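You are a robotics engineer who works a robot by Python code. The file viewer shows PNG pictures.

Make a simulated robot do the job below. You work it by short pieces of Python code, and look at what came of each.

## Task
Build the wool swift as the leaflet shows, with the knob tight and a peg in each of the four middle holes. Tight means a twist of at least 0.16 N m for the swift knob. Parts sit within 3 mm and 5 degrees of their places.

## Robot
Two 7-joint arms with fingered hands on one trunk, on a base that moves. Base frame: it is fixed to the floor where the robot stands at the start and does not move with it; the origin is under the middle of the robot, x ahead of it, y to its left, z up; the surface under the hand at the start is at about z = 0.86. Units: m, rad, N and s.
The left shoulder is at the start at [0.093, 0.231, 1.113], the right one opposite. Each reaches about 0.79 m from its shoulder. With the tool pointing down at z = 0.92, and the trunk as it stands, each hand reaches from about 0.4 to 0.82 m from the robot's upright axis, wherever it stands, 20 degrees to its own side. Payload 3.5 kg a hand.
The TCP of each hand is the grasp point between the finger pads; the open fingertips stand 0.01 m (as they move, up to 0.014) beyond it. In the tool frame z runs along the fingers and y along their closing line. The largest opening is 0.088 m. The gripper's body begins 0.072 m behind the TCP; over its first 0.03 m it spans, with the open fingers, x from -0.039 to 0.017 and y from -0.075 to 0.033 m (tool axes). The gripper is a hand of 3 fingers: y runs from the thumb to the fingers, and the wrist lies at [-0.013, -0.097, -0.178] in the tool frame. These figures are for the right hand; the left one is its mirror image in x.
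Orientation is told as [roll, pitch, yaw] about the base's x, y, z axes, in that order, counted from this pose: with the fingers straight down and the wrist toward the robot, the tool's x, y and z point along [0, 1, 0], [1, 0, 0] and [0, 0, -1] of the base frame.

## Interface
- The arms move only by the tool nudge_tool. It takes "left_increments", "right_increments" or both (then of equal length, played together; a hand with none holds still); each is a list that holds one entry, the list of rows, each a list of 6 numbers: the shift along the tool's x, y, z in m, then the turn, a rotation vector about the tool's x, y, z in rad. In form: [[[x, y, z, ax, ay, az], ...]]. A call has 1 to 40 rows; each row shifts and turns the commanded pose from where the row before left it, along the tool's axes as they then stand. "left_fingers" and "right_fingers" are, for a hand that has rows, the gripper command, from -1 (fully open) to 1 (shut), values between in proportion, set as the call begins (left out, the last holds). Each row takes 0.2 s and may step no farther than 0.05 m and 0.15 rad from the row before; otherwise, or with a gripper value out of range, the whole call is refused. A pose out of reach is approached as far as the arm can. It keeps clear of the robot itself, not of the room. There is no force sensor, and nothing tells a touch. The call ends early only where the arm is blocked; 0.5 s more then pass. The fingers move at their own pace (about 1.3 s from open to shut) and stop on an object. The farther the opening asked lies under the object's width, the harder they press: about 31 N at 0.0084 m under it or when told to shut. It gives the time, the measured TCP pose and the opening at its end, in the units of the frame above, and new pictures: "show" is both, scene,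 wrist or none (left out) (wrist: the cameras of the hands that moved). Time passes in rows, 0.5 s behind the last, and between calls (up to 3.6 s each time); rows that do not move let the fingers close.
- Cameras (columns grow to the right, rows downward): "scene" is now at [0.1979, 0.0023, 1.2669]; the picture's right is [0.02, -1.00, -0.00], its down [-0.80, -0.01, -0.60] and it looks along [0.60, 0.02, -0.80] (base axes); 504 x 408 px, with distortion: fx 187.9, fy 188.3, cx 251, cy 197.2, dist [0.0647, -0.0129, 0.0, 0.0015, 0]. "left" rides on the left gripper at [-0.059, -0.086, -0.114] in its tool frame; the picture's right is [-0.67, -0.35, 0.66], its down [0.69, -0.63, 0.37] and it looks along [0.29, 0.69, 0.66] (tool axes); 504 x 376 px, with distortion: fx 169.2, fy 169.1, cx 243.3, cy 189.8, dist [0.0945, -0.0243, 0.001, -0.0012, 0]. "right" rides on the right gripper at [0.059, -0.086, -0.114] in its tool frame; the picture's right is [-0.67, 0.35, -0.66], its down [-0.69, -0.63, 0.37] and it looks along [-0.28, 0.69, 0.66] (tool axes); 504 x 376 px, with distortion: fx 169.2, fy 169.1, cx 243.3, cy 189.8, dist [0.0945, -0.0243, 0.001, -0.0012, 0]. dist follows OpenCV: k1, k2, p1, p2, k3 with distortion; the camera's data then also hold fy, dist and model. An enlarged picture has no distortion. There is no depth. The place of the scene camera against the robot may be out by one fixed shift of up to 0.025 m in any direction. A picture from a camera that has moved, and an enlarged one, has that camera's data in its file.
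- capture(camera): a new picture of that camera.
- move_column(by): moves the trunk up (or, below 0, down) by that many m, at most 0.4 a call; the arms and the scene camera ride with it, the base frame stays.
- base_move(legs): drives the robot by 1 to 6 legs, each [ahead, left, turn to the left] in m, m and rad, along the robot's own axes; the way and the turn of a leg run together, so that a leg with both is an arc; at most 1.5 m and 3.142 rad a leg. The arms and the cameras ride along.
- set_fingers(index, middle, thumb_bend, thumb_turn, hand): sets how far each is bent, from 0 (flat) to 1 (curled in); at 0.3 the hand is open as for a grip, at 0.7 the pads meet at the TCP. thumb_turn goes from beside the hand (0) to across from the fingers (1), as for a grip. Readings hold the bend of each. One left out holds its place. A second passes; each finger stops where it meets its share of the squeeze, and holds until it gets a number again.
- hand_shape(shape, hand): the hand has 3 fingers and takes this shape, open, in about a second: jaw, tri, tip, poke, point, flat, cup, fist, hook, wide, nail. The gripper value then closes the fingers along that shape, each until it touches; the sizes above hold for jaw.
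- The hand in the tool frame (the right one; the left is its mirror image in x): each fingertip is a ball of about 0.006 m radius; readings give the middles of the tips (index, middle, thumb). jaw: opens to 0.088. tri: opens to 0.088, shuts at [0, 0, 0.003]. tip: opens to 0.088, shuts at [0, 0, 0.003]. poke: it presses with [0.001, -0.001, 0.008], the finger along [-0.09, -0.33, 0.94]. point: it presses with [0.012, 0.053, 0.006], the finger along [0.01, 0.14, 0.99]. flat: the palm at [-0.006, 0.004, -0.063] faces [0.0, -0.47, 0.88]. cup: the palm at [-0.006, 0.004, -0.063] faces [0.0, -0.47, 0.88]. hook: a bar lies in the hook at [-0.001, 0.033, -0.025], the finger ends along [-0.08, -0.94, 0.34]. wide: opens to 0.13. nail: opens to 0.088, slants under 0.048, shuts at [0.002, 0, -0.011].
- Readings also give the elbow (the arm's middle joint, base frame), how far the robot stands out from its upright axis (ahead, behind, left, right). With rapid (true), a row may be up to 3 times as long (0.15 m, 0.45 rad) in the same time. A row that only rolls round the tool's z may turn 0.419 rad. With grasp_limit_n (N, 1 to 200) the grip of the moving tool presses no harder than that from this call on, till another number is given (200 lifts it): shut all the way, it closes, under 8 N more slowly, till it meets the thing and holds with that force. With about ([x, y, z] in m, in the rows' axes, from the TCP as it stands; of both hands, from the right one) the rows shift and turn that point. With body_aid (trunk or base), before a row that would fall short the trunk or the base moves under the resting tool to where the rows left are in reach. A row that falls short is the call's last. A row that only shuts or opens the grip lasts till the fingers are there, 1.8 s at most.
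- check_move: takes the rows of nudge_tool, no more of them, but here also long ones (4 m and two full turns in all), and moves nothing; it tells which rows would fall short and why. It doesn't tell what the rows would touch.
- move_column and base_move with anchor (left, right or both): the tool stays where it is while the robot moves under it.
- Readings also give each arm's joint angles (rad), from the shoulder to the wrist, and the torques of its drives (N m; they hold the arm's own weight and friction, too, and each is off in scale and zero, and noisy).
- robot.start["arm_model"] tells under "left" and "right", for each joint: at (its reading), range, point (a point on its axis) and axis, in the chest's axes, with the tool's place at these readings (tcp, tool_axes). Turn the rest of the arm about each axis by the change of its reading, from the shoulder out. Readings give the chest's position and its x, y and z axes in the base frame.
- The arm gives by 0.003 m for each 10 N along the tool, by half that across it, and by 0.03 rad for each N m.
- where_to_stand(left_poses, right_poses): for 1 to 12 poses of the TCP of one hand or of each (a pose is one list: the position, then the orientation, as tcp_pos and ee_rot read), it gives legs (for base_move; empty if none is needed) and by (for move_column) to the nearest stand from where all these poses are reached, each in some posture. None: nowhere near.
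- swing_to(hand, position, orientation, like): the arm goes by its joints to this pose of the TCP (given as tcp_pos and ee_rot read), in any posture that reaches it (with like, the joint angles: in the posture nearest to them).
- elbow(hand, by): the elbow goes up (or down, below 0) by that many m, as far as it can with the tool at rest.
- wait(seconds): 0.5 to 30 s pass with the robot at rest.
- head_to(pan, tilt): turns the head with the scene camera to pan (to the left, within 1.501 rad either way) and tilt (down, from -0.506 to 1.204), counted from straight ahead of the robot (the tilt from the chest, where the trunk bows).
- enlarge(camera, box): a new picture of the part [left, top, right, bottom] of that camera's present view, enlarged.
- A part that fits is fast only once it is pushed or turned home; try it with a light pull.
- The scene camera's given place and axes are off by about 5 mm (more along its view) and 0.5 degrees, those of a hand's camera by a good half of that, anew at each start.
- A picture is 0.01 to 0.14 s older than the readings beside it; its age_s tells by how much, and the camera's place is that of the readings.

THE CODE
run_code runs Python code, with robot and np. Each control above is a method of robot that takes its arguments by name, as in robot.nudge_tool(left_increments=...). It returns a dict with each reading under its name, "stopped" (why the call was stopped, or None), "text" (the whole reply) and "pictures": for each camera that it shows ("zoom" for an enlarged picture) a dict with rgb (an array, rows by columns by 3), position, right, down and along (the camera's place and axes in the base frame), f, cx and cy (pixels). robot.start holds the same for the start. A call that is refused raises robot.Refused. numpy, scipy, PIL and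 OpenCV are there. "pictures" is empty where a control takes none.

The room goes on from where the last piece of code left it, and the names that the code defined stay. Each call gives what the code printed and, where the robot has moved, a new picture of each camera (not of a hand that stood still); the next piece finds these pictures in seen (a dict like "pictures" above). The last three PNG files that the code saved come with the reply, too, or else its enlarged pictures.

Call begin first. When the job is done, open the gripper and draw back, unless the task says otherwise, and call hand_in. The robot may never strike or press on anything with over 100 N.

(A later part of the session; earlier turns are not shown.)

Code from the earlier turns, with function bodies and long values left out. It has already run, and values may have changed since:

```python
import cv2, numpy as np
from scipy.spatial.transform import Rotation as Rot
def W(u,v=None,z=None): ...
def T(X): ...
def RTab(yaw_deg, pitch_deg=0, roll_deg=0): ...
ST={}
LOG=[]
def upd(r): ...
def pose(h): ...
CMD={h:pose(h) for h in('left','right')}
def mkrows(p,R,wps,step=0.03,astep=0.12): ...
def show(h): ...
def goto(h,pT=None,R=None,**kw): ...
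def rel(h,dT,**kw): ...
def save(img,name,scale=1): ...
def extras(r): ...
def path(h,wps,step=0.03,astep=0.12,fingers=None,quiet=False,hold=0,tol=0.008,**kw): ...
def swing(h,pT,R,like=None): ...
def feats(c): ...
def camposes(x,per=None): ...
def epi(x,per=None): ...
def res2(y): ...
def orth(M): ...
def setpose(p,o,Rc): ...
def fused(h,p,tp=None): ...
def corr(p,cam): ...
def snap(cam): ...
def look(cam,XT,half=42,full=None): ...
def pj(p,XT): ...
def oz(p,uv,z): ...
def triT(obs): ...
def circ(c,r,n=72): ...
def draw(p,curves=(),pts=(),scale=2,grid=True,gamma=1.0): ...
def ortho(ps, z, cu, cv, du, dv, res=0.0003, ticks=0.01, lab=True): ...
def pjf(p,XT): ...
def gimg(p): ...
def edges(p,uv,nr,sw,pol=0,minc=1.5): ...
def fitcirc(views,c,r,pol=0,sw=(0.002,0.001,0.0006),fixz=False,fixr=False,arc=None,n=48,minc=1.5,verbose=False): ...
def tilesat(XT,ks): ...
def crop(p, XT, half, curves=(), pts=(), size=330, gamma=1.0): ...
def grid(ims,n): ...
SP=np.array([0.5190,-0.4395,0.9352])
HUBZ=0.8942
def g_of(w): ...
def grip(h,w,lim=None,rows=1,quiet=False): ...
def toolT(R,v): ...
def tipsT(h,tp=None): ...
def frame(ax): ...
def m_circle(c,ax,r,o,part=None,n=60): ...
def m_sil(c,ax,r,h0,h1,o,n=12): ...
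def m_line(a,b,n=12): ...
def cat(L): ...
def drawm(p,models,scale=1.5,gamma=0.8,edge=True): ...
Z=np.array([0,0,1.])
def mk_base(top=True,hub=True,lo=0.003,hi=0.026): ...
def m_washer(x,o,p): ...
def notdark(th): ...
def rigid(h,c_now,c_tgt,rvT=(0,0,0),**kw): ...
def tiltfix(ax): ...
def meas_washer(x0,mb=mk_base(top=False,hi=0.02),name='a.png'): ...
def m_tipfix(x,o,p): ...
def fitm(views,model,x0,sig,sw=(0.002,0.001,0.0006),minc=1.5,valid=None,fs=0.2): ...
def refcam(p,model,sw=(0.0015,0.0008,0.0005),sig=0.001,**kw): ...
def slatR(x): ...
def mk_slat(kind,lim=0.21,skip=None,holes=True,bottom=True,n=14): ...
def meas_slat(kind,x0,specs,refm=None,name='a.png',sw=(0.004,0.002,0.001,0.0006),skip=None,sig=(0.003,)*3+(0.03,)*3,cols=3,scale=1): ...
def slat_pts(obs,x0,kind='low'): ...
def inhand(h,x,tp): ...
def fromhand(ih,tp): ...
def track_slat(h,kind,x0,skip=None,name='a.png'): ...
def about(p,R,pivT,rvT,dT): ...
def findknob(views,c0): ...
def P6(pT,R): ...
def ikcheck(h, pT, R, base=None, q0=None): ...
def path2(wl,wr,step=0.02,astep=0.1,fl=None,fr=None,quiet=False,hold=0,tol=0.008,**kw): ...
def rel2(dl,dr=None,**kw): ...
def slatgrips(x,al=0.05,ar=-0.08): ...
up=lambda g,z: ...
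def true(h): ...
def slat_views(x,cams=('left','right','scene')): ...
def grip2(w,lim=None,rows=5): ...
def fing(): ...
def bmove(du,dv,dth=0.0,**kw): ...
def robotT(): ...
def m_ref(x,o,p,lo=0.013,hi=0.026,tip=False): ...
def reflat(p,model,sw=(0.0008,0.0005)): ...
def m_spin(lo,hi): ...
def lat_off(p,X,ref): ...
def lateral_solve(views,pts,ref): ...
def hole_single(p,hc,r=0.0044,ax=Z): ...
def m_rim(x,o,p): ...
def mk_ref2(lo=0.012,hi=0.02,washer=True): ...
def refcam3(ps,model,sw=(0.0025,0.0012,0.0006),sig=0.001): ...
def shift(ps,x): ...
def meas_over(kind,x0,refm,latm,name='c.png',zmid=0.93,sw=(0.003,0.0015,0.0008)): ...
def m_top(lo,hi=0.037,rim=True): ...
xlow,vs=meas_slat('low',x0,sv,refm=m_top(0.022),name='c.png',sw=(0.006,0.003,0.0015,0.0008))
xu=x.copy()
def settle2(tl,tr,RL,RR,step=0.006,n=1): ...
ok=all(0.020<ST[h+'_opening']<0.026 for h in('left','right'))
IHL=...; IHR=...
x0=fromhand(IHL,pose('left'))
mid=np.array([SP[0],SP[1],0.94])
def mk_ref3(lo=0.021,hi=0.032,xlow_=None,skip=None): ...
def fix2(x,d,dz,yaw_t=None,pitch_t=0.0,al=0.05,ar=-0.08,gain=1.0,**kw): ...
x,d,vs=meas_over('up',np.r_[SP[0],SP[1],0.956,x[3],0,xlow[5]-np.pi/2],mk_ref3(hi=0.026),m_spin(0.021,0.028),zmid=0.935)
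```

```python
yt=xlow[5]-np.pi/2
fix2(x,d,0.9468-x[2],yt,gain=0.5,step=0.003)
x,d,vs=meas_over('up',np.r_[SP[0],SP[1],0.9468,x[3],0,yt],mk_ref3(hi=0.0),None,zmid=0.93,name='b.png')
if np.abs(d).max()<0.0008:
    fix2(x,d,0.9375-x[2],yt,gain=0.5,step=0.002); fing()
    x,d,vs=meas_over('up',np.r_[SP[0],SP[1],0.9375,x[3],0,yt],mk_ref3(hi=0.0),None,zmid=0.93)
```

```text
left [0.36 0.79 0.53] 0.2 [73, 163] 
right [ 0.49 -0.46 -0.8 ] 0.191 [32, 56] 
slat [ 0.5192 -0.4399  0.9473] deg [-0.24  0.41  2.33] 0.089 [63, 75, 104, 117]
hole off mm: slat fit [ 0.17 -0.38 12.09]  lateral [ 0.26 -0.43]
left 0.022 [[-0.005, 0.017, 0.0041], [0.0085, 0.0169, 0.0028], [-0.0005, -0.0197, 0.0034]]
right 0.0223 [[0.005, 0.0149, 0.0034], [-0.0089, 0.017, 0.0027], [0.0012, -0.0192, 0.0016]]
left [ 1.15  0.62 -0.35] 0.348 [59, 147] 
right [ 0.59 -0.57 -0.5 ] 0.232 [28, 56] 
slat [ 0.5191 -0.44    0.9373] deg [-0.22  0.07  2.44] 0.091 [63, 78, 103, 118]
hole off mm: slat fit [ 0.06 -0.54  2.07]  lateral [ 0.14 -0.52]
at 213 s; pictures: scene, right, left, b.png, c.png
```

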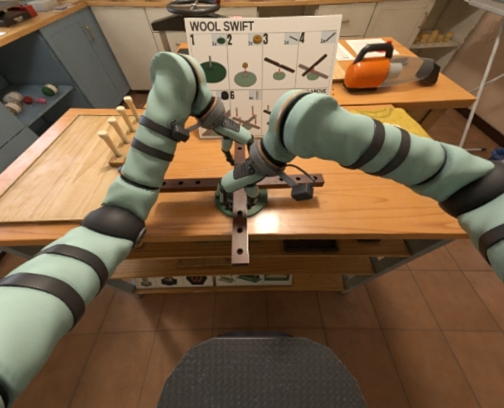

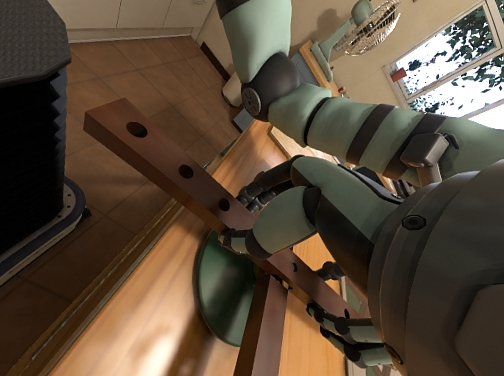

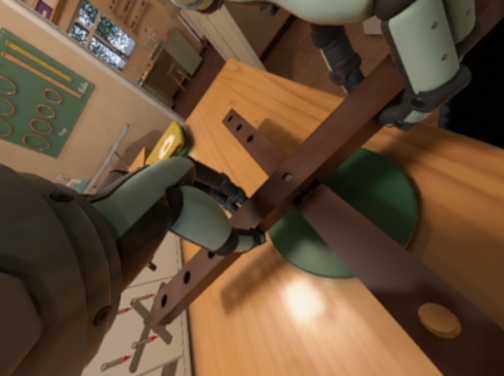

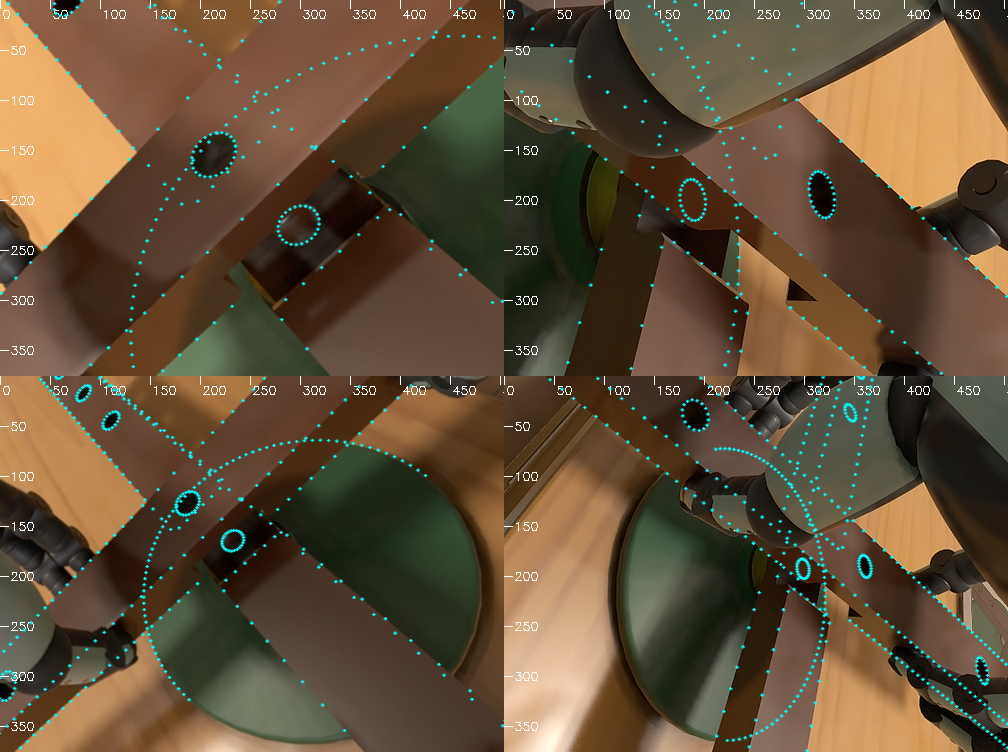

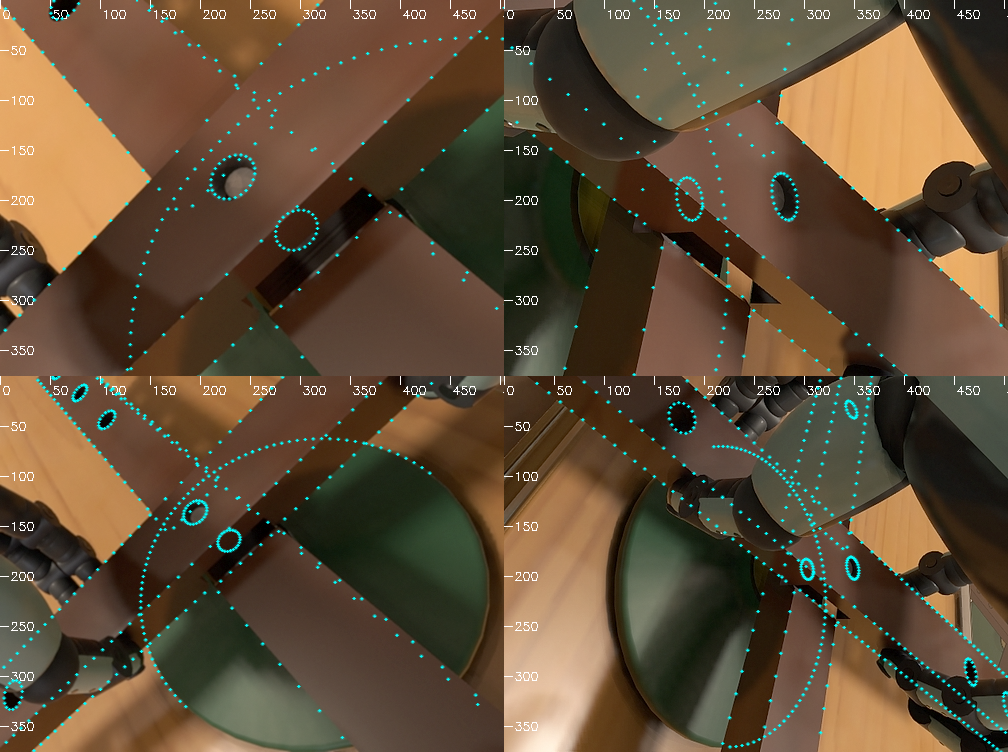

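```python
fix2(x,d*0.6,0.9290-x[2],yt,gain=0.5,step=0.002); fing()
x,d,vs=meas_over('up',np.r_[SP[0],SP[1],0.929,x[3],0,yt],m_top(0.036),None,zmid=0.925,name='b.png')
if x[2]<0.9305:
    fix2(x,d*0.5,0.9215-x[2],yt,gain=0.5,step=0.002); fing()
    x,d,vs=meas_over('up',np.r_[SP[0],SP[1],0.9222,x[3],0,yt],m_top(0.03),None,zmid=0.925)
```

```text
left 0.022 [[-0.005, 0.017, 0.0041], [0.0085, 0.0169, 0.0028], [0.0003, -0.0192, 0.0014]]
right 0.0223 [[0.005, 0.0149, 0.0034], [-0.0089, 0.017, 0.0027], [0.0012, -0.0192, 0.0016]]
left [-0.19  0.86 -0.57] 0.122 [49, 68] 
right [-0.34 -0.68  0.15] 0.078 [46, 50] 
slat [ 0.5192 -0.4391  0.93  ] deg [-0.32 -0.85  2.51] 0.075 [57, 74, 100, 118]
hole off mm: slat fit [ 0.23  0.39 -5.16]  lateral [-0.19 -0.25]
left 0.022 [[-0.005, 0.017, 0.0041], [0.0085, 0.0169, 0.0028], [0.0001, -0.0188, 0.003]]
right 0.0223 [[0.005, 0.0149, 0.0034], [-0.0089, 0.017, 0.0027], [0.0012, -0.0192, 0.0016]]
left [0.52 0.48 0.65] 0.13 [59, 82] 
right [ 0.52 -0.69  0.78] 0.073 [48, 55] 
slat [ 0.5187 -0.4392  0.9219] deg [-0.05 -0.08  2.6 ] 0.074 [58, 70, 100, 116]
hole off mm: slat fit [ -0.32   0.27 -13.33]  lateral [-0.44  0.12]
at 216 s; pictures: scene, right, left, b.png, c.png
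```

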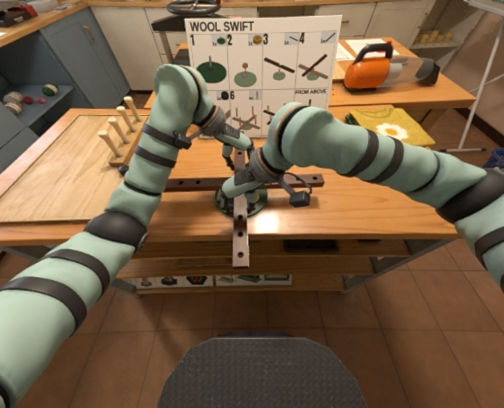

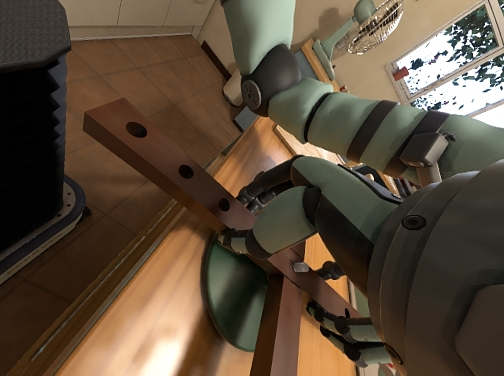

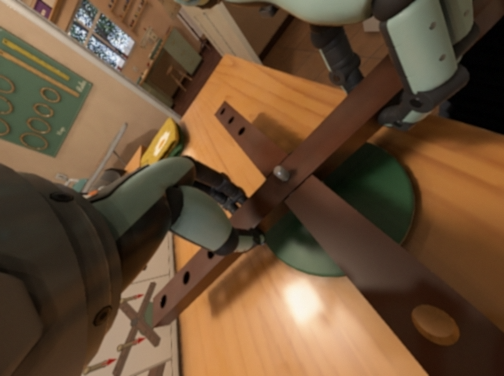

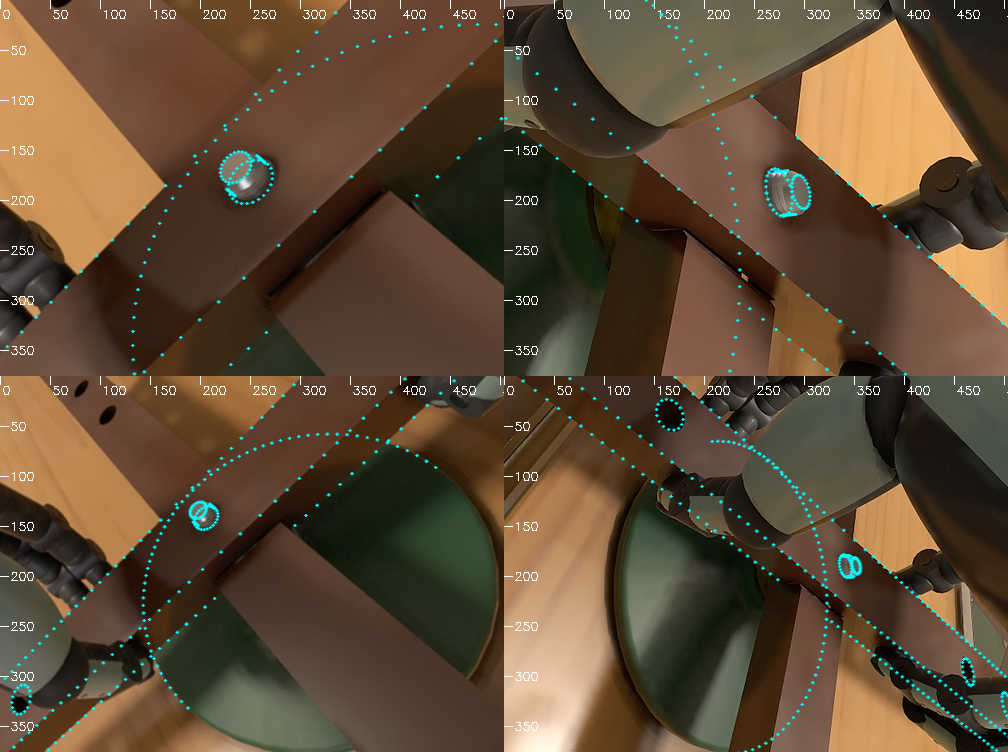

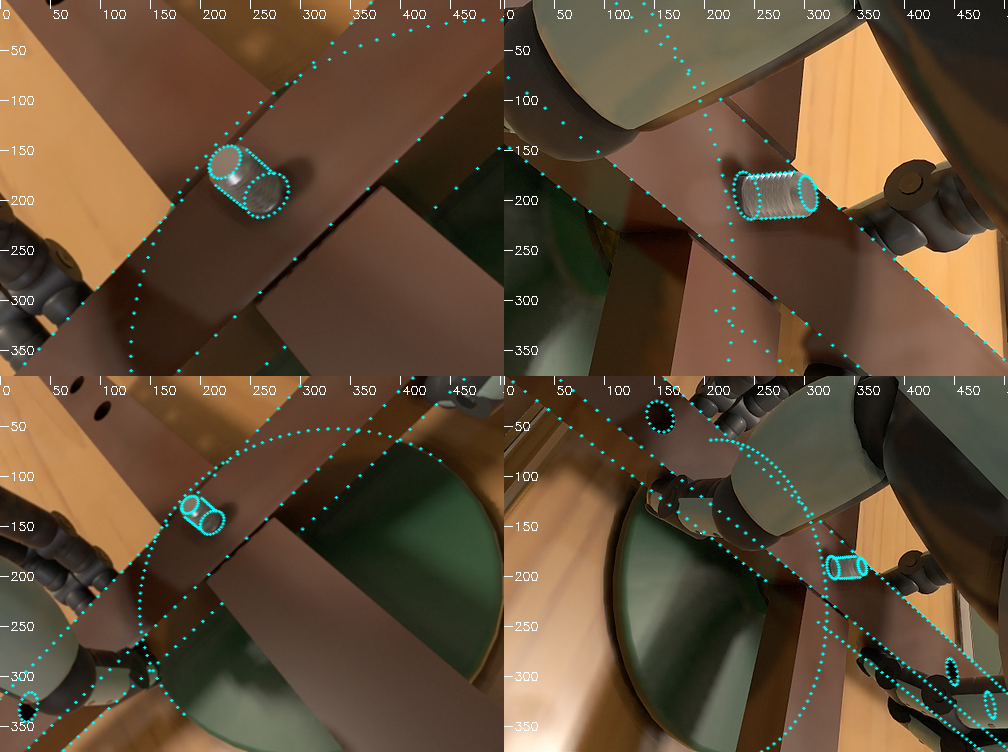

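```python
grip2(0.046,rows=3)
rel2([0,0,0.08],step=0.012,quiet=True)
path2([(W(0.56,-0.25,1.05),RTab(-65))],[(W(0.50,-0.60,1.04),RTab(55))],step=0.03,astep=0.1,fl=g_of(0.04))
Rk=RTab(-55)
K0=np.array([0.598,-0.1123,0.8675])
path('left',[(W(K0[0]-0.01,K0[1],1.02),Rk),(W(K0[0]-0.005,K0[1]-0.003,0.99),Rk),(W(K0[0],K0[1],0.93),Rk)],step=0.02)
kv=[look('left',K0+[0,0,0.01]),look('scene',K0+[0,0,0.01]),look('right',K0+[0,0,0.01])]
(kx,r,n),m=findknob(kv,K0); print(kx,r,n)
wide=look('scene',K0+[0.02,0,0.06],half=70)
save(grid([drawm(q,[(m,kx)],scale=1.2) for q in kv]+[draw(wide,scale=1.2)],2),'c.png')
```

```text
left 0.0459 [[-0.0051, 0.0283, 0.0038], [0.0096, 0.0287, 0.0034], [0.0003, -0.03, 0.0034]]
right 0.0453 [[0.0047, 0.0292, 0.0029], [-0.009, 0.029, 0.0022], [-0.0002, -0.0296, 0.0019]]
left T [ 0.5609 -0.247   1.0488] rpy [ -0.06  -0.34 -65.03] open 0.0397 err mm [ 0.9  3.  -1.2] rot [-0.34 -0.09 -0.03] q [1.159, 0.857, -0.063, 1.634, 2.34, -2.334, 0.49]
right T [ 0.4994 -0.5964  1.0389] rpy [-0.46 -0.11 54.72] open 0.0454 err mm [-0.6  3.6 -1.1] rot [-0.17 -0.44 -0.28] q [1.443, 1.183, -0.721, 2.07, 2.044, -1.536, 0.74]
left T [ 0.5977 -0.1098  0.9253] rpy [ -0.34  -0.17 -54.89] open 0.0397 err mm [-0.3  2.5 -4.7] rot [-0.34  0.18  0.11] q [0.901, 0.747, 0.265, 1.368, 1.99, -2.337, 0.052]
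[ 0.5968 -0.1126  0.868 ] 0.302 [70, 70, 70]
at 225 s; pictures: scene, right, left, c.png
```

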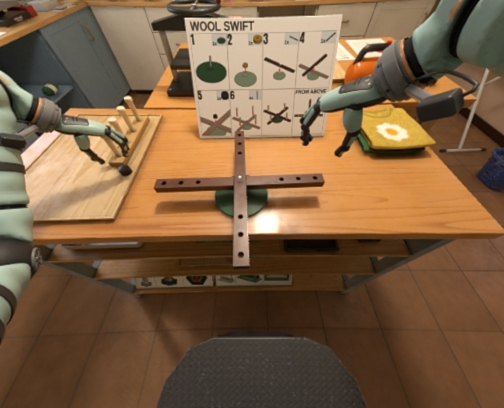

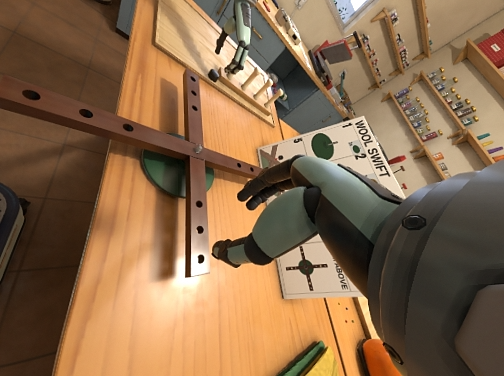

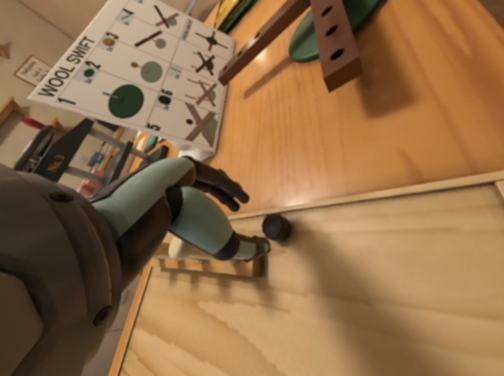

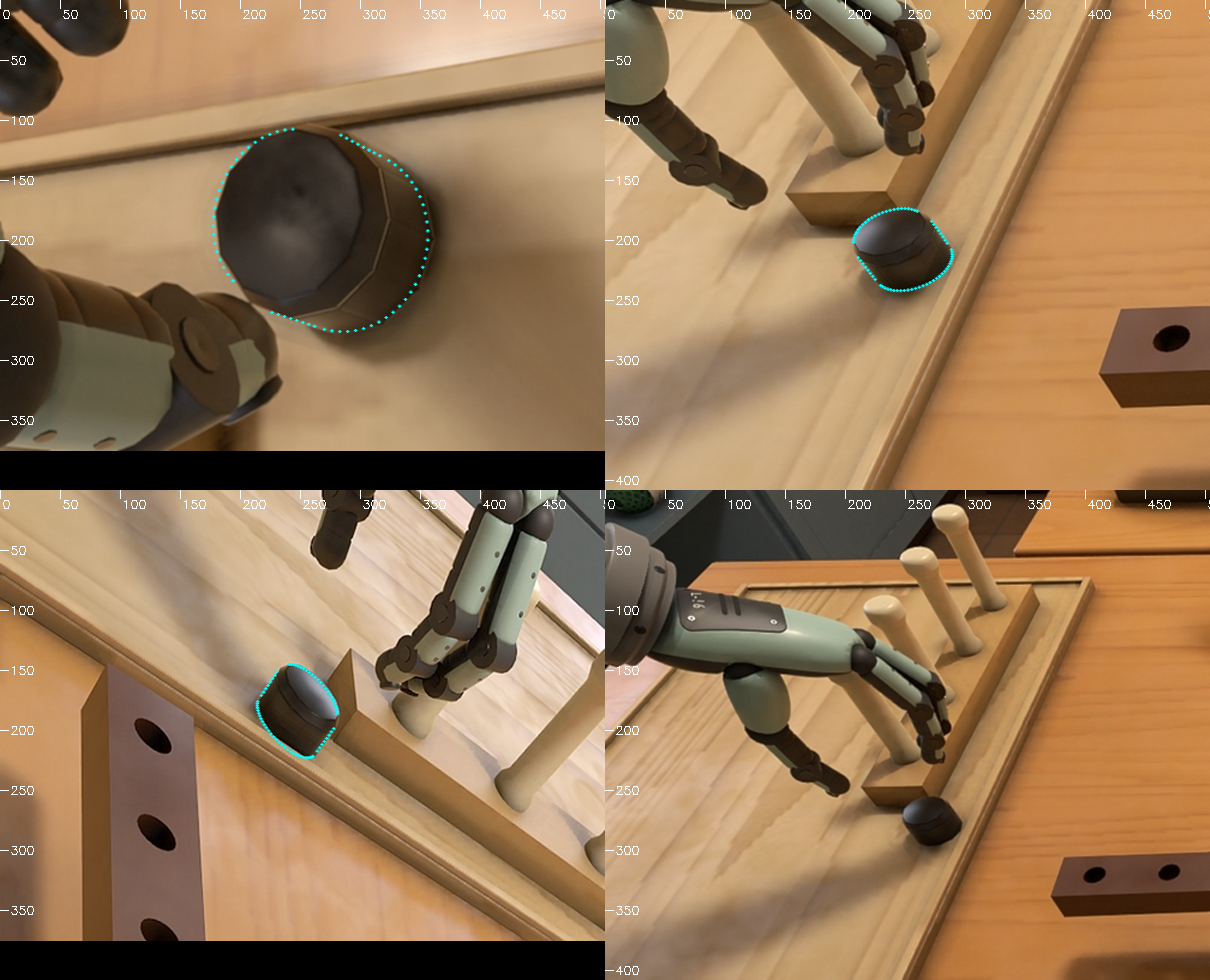

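```python
print(T(ST['left_elbow']),T(ST['right_elbow']))
def resync(h):
    p,R=true(h); CMD[h]=(p,CMD[h][1] if Rot.from_matrix(R.T@CMD[h][1]).magnitude()<0.012 else R)
def settle(h,tT,R,step=0.006,quiet=False):
    e=true(h)[0]-CMD[h][0]; path(h,[(W(tT)-e,R)],step=step,quiet=True)
    err=T(true(h)[0])-np.array(tT)
    if not quiet: print(h,'err mm',(err*1000).round(1))
    return err
resync('left');resync('right')
pk=np.r_[kx[:2],0]-toolT(Rk,[0.0015,0,0])
grip('left',0.038)
settle('left',[pk[0],pk[1],0.898],Rk,step=0.01)
kv=[look('left',K0+[0,0,0.01]),look('scene',K0+[0,0,0.01]),look('right',K0+[0,0,0.01])]
(kx,r,n),m=findknob(kv,kx); print(kx,r,n)
pk=np.r_[kx[:2],0]-toolT(Rk,[0.0015,0,0])
settle('left',[pk[0],pk[1],0.8818],Rk,step=0.005)
kv=[look('left',K0+[0,0,0.01]),look('scene',K0+[0,0,0.01]),look('right',K0+[0,0,0.01])]
wide=look('scene',K0+[0.02,0,0.06],half=70)
save(grid([draw(q,scale=1.2,gamma=0.7) for q in kv]+[draw(wide,scale=1.2)],2),'c.png'); fing()
```

```text
[ 0.315  -0.0668  0.9503] [ 0.3397 -0.9287  1.1218]
left asked 0.038 open 0.0379 [0.53, 0.53, 0.52, 1.0] [[-0.0052, 0.0255, 0.0039], [0.0095, 0.0251, 0.0035], [-0.0003, -0.0265, 0.0022]] {}
left err mm [ 1.2 -0.6  1.4]
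[ 0.5968 -0.1133  0.8686] 0.26 [64, 70, 70]
left err mm [ 0.1 -0.1  0.7]
left 0.0378 [[-0.0052, 0.0255, 0.0039], [0.0095, 0.0251, 0.0035], [-0.0003, -0.0265, 0.0022]]
right 0.0454 [[0.0047, 0.0292, 0.0029], [-0.009, 0.029, 0.0022], [-0.0002, -0.0296, 0.0019]]
at 228 s; pictures: scene, left, c.png
```

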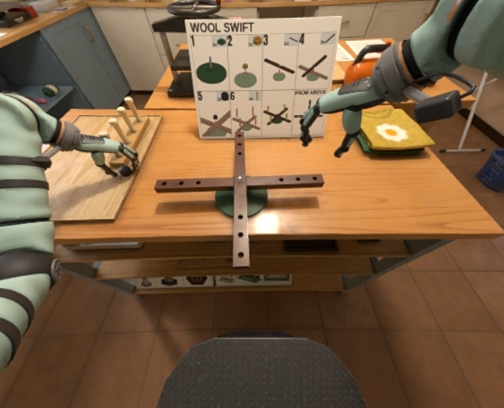

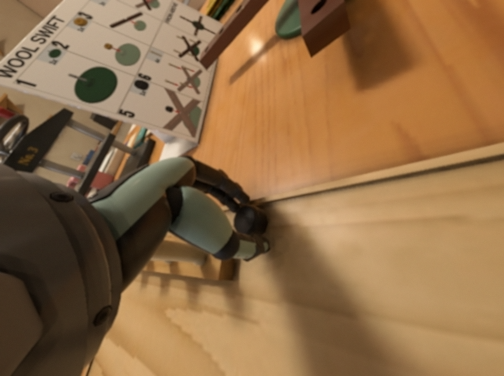

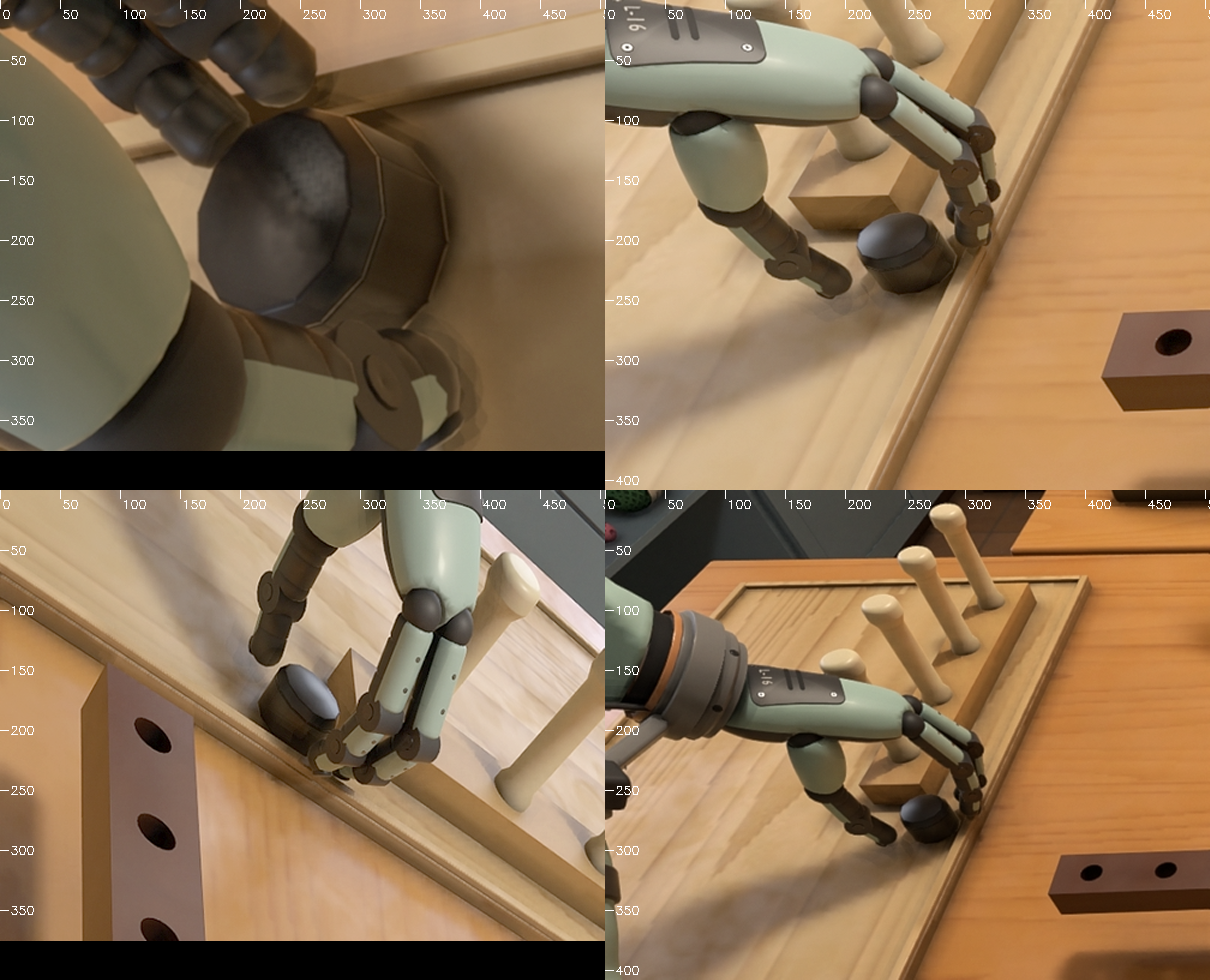

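```python
grip('left',0.016,lim=16,rows=5)
assert 0.019<ST['left_opening']<0.029
rel('left',[0,0,0.016],step=0.004)
X=K0+[0,0,0.026]
kv=[look('left',X),look('scene',X),look('right',X)]
save(grid([draw(q,scale=1.2,gamma=0.7) for q in kv],3),'c.png'); fing()
```

```text
left asked 0.016 open 0.0237 [0.61, 0.6, 0.6, 1.0] [[-0.0055, 0.0172, 0.0033], [0.0099, 0.0182, 0.0021], [-0.0008, -0.0157, 0.0022]] {}
left T [ 0.5951 -0.113   0.897 ] rpy [ -0.23  -0.06 -55.  ] open 0.0237 err mm [0.9 0.2 0.2] rot [-0.18  0.15 -0.  ] q [0.848, 0.689, 0.291, 1.388, 1.911, -2.299, -0.01]
left 0.0237 [[-0.0055, 0.0172, 0.0033], [0.0099, 0.0182, 0.0021], [-0.0008, -0.0157, 0.0022]]
right 0.0454 [[0.0047, 0.0292, 0.0029], [-0.009, 0.029, 0.0022], [-0.0002, -0.0296, 0.0019]]
at 230 s; pictures: scene, left, c.png
```

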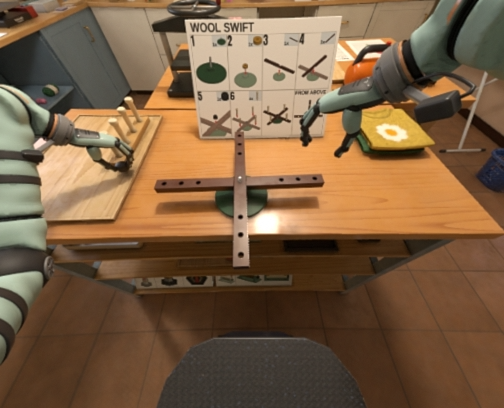

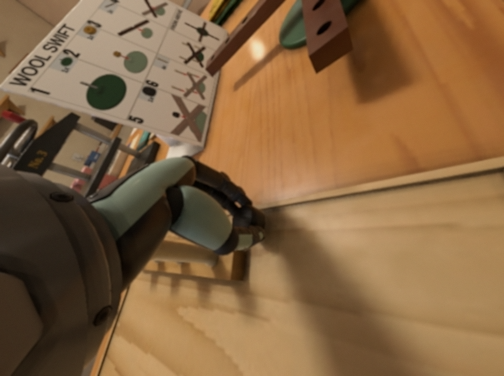

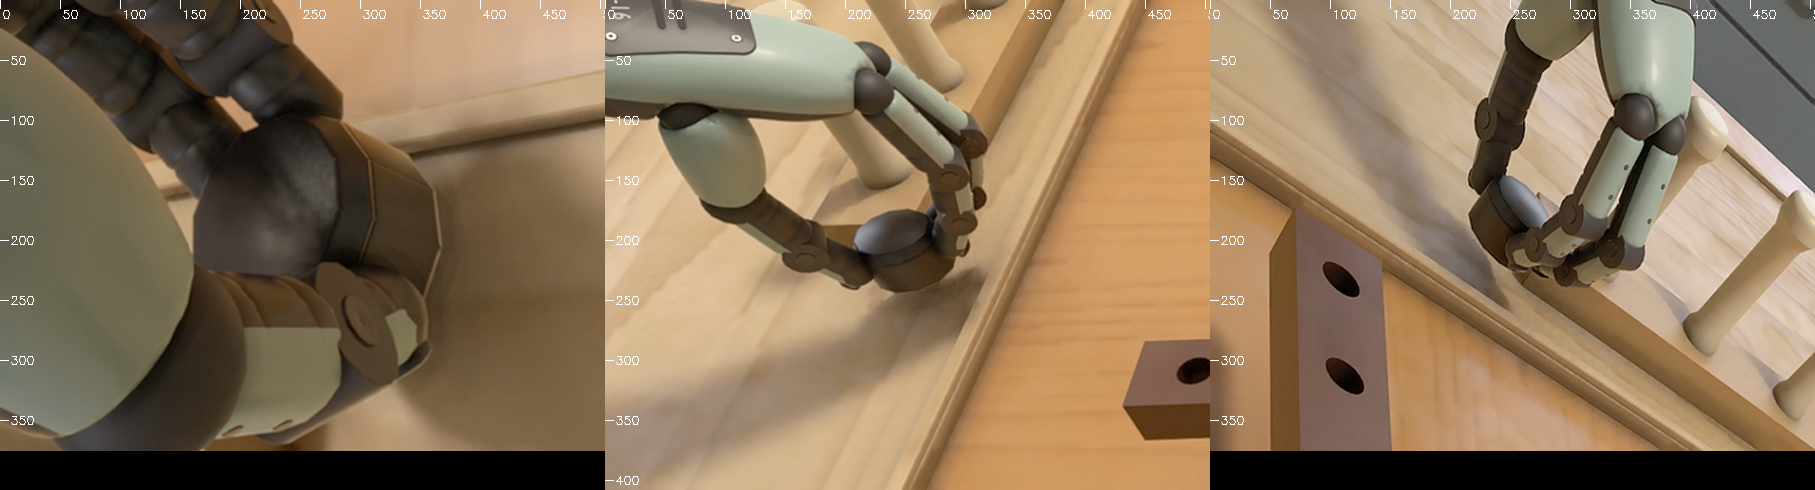

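```python
path('left',[(CMD['left'][0]+W(-0.008,-0.004,0.015),Rk),(CMD['left'][0]+W(-0.012,-0.006,0.105),Rk)],step=0.015,quiet=True)
def elbow(h,by):
    r=upd(robot.elbow(hand=h,by=by)); print('elbow',T(ST[h+'_elbow']),r['stopped'],{k:v for k,v in extras(r).items()}); show(h)
elbow('left',0.15)
Rs_=RTab(-5)
ps=SP-toolT(Rs_,[0.0015,0,0])
path('left',[(W(0.56,-0.28,1.01),RTab(-35)),(W(ps[0],ps[1],1.0),Rs_),(W(ps[0],ps[1],0.965),Rs_)],step=0.02)
print(T(ST['left_elbow']),extras(LOG[-1])); fing()
p0,R0_=CMD['left']
for a1 in(30,-130):
    wps=[about(p0,R0_,SP,[0,0,np.radians(a)],[0,0,-0.02]) for a in np.linspace(0,a1,14)[1:]]
    print(robot.check_move(left_increments=[mkrows(p0,R0_,wps,0.05,0.3)])['text'])
```

```text
elbow [0.2563 0.0191 1.1404] None {}
left T [ 0.5844 -0.1183  1.0028] rpy [ -0.34  -0.   -54.95] open 0.0232 err mm [2.2 0.9 1. ] rot [-0.2   0.28  0.05] q [1.354, 1.506, -0.96, 1.449, 2.51, -1.417, -0.325]
left T [ 0.5211 -0.4402  0.9649] rpy [ 0.06 -0.11 -5.04] open 0.023 err mm [ 2.3  0.8 -0.1] rot [ 0.05 -0.12 -0.04] q [1.915, 0.892, -1.442, 2.07, 1.614, -1.641, 2.08]
[ 0.3891 -0.1374  1.1828] {"left joints allow a turn about the tool's z of": [2.443, -1.396]}
left 0.023 [[-0.005, 0.0149, 0.0021], [0.0097, 0.0176, 0.0029], [-0.0008, -0.0157, 0.0022]]
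right 0.0454 [[0.0047, 0.0292, 0.0029], [-0.009, 0.029, 0.0022], [-0.0002, -0.0296, 0.0019]]
every row is in reach
left fingertips at the last pose, as now bent (base frame): [[0.66, -0.216, 0.943], [0.651, -0.205, 0.943], [0.634, -0.235, 0.944]]
every row is in reach
left fingertips at the last pose, as now bent (base frame): [[0.632, -0.234, 0.943], [0.643, -0.242, 0.943], [0.649, -0.208, 0.944]]
at 239 s; pictures: scene, left
```

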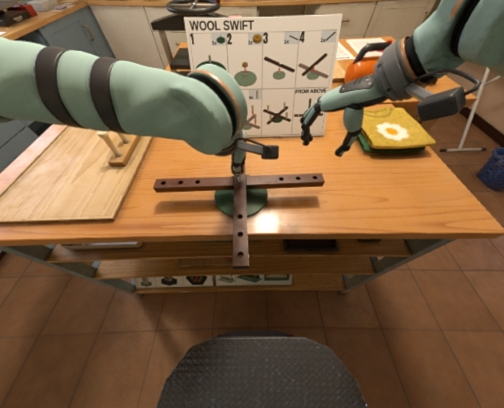

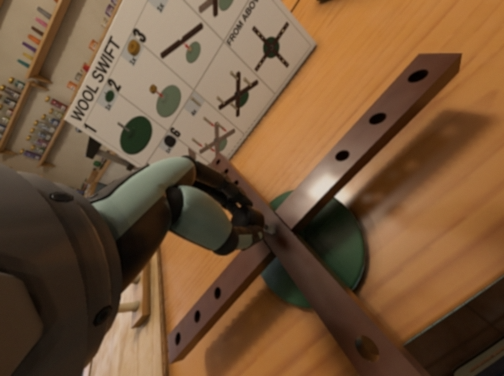

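```python
grip('right',0.02,quiet=True)
goto('right',[0.61,-0.58,0.97],RTab(65,-30),step=0.02)
KD=dict(r=0.0145,hs=0.0135,rt=0.0122,h=0.0177)
def m_knob(x,o,p,n=4):
    # x: bottom centre, tilt u, tilt v, phase, [r,hs,rt,h]
    r,hs,rt,h=x[6:10] if len(x)>6 else (KD['r'],KD['hs'],KD['rt'],KD['h'])
    e1,e2,ax=frame([x[3],x[4],1]); c=x[:3]
    t=(o-p['_kc']); a0=np.arctan2(t[1],t[0]); ph0=p['_ph']
    L=[]; V=lambda k,rr,hh:c+rr*(np.cos(x[5]+k*np.pi/6)*e1+np.sin(x[5]+k*np.pi/6)*e2)+hh*ax
    for k in range(12):
        cs=np.cos(ph0+(k+0.5)*np.pi/6-a0)
        def seg(rr,hh):
            a,b=V(k,rr,hh),V(k+1,rr,hh); L.append(m_line(a+(b-a)*0.15,b-(b-a)*0.15,n))
        seg(rt,h)
        if cs>0.1: seg(r,0.0)
        if cs>-0.3: seg(r,hs)
    ks=np.arange(12); sn=np.sin(ph0+ks*np.pi/6-a0)+0*ks
    for k in(sn.argmax(),sn.argmin()): L.append(m_line(V(k,r,0.001),V(k,r,hs-0.001),8))
    return cat(L)
def fitknob(vs,x0,sig=None,phases=True,sw=(0.0015,0.0008,0.0005)):
    best=None; x0=np.array(x0,float)
    sig=sig or [0.002]*3+[0.08,0.08,0.2]+[0.001]*(len(x0)-6)
    for dp in (np.radians([0,10,20]) if phases else [0]):
        xx=x0.copy(); xx[5]+=dp
        for p in vs: p['_kc']=xx[:3].copy(); p['_ph']=xx[5]
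        x,r,n=fitm(vs,m_knob,xx,sig,sw=sw,minc=1.2)
        if best is None or r<best[1]: best=(x,r,n)
    for p in vs: p['_ph']=best[0][5]
    return best
tk=[t for k in(6,7,23,24) for t in tilesat([0.5664,-0.0534,0.878],[k]) if (lambda uv:40<uv[0]<464 and 40<uv[1]<336)(pjf(t,[0.5664,-0.0534,0.878])[0])]
xk,r,n=fitknob(tk,[0.5664,-0.0534,0.8686,0,0,0,0.0145,0.0135,0.0122,0.0177],sig=[0.001,0.001,0.0002,0.003,0.003,0.2]+[0.001]*4); print(xk,r,n)
ims=[]
for t in tk[:3]:
    c=crop(t,[0.5664,-0.0534,0.878],0.022,size=420); c['_kc']=t['_kc']; c['_ph']=t['_ph']; ims.append(drawm(c,[(m_knob,xk)],scale=1,gamma=0.6))
mid=np.array([SP[0],SP[1],0.945])
vs=[look('left',mid),look('right',mid),look('scene',mid)]
save(grid(ims+[draw(q,scale=1,gamma=0.7) for q in vs],3),'c.png')
```

```text
right T [ 0.6104 -0.5832  0.9706] rpy [ -0.34 -29.74  64.63] open 0.0196 err mm [ 0.4 -3.2  0.6] rot [-0.37 -0.16 -0.54] q [0.976, 0.871, -0.421, 1.709, 1.902, -1.059, -0.192]
[ 0.5665 -0.0535  0.8684  0.0013  0.003  -0.1198  0.0147  0.0144  0.013   0.0181] 0.158 [116, 119, 120, 115]
at 242 s; pictures: scene, right, c.png
```

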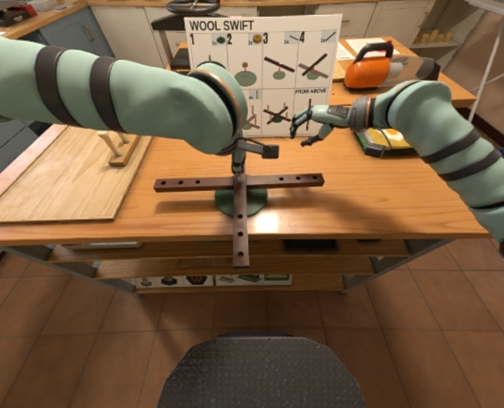

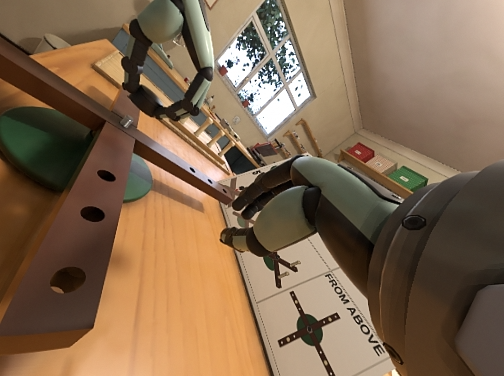

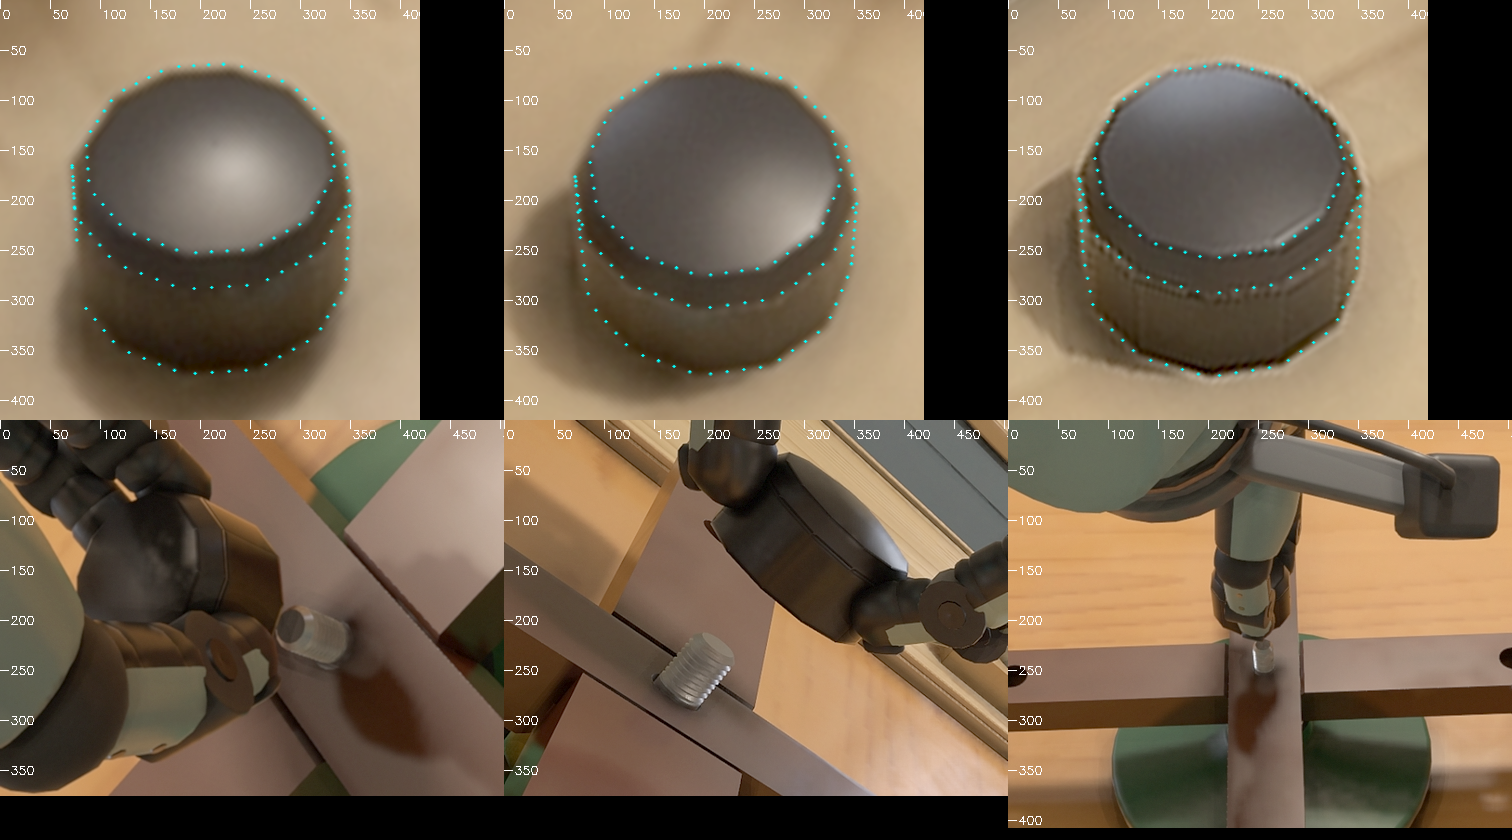

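```python
KD=dict(r=0.0147,hs=0.0144,rt=0.013,h=0.0181)
xup=x.copy() if len(x)==6 and abs(x[2]-0.922)<0.002 else None; print(xup)
XUP=np.r_[0.5188,-0.4393,0.9219,0,0,np.radians(2.6)]
def m_tip(lo=0.029,hi=0.039,top=True):
    def m(x,o,p):
        c=np.array([SP[0],SP[1],HUBZ])+x[:3]
        L=[m_sil(c,Z,0.0039,lo,hi,o,n=12)]
        if top: L.append(m_circle(c+[0,0,SP[2]-HUBZ],Z,0.003,o,n=24))
        return cat(L)
    return m
def mk_cross(yaw,lim=0.06,tip=None,z=0.9219):
    def m(x,o,p):
        L=[]
        for k in range(2):
            a=yaw+k*np.pi/2; d=np.array([np.cos(a),np.sin(a),0]); nn=np.array([-d[1],d[0],0]); c=np.array([SP[0],SP[1],z])+x[:3]
            for s in(1,-1):
                for e in(1,-1): L.append(m_line(c+s*0.014*nn+e*0.018*d,c+s*0.014*nn+e*lim*d,10))
        if tip: L.append(tip(x,o,p))
        return cat(L)
    return m
mt=m_tip()
for q in vs[:2]: print(refcam(q,mt,sw=(0.002,0.001,0.0005)))
tl_=vs[0]['tool']; c0=T(tl_[0]+tl_[1]@[0.0015,0.001,0.014])
xk,r,n=fitknob(vs[:2],np.r_[c0,0,0,0],sw=(0.002,0.0012,0.0007,0.0005)); print(xk,r,n,'off',(xk[:3]-SP)*1000)
save(grid([drawm(q,[(m_knob,xk),(mt,np.zeros(3))],scale=1.5,gamma=0.6) for q in vs[:2]],2),'c.png')
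```

```text
[ 0.5187 -0.4392  0.9219 -0.0009 -0.0013  0.0454]
(array([-0.69, -0.36, -0.55]), 0.086, [48])
(array([-0.22, -0.14, -0.41]), 0.032, [48])
[ 0.5221 -0.436   0.9526 -0.0842 -0.1756  0.3926] 0.247 [91, 82] off [ 3.1244  3.4941 17.3629]
at 242 s; pictures: c.png
```

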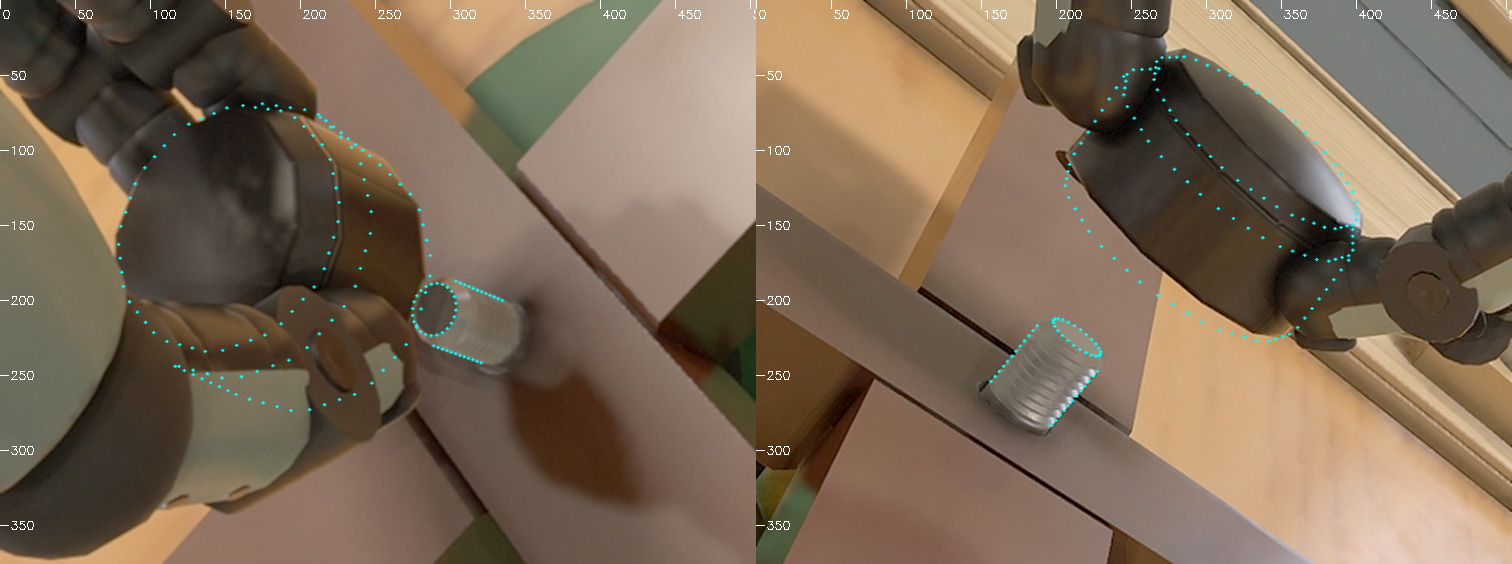

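```python
Xt,e=triT([(vs[0],(138,150)),(vs[1],(336,96))]); print(Xt,e)
def multiknob(vs,top,tilts=((0,0),),ph=None):
    res=[]
    for tu,tv in tilts:
        ax=np.array([tu,tv,1.]); ax/=np.linalg.norm(ax)
        res.append(fitknob(vs,np.r_[top-0.0181*ax,tu,tv,ph or 0],phases=ph is None,sw=(0.001,0.0006,0.0004)))
    res.sort(key=lambda a:a[1])
    for p in vs: p['_ph']=res[0][0][5]; p['_kc']=res[0][0][:3]
    return res
res=multiknob(vs[:2],Xt,[(0,0),(0.06,0),(-0.06,0),(0,0.06),(0,-0.06)])
for a in res: print(a)
xk=res[0][0]; print('off',(xk[:3]-SP)*1000)
save(grid([drawm(q,[(m_knob,xk),(mt,np.zeros(3))],scale=1.5,gamma=0.6) for q in vs[:2]],2),'c.png')
```

```text
[ 0.5213 -0.4377  0.9704] [0.63 0.63]
(array([ 0.521 , -0.4371,  0.9533,  0.0407, -0.0011, -0.2309]), 0.127, [88, 109])
(array([ 0.5211, -0.4371,  0.9533,  0.0234, -0.0173,  0.2413]), 0.152, [88, 110])
(array([ 0.521 , -0.4373,  0.953 ,  0.0388,  0.0186, -0.2242]), 0.153, [92, 110])
(array([ 0.5211, -0.4371,  0.9533,  0.0306, -0.0078,  0.2375]), 0.164, [88, 111])
(array([ 0.5215, -0.437 ,  0.9532,  0.0061, -0.015 ,  0.2369]), 0.169, [92, 110])
off [ 1.9585  2.4325 18.0838]
at 242 s; pictures: c.png
```

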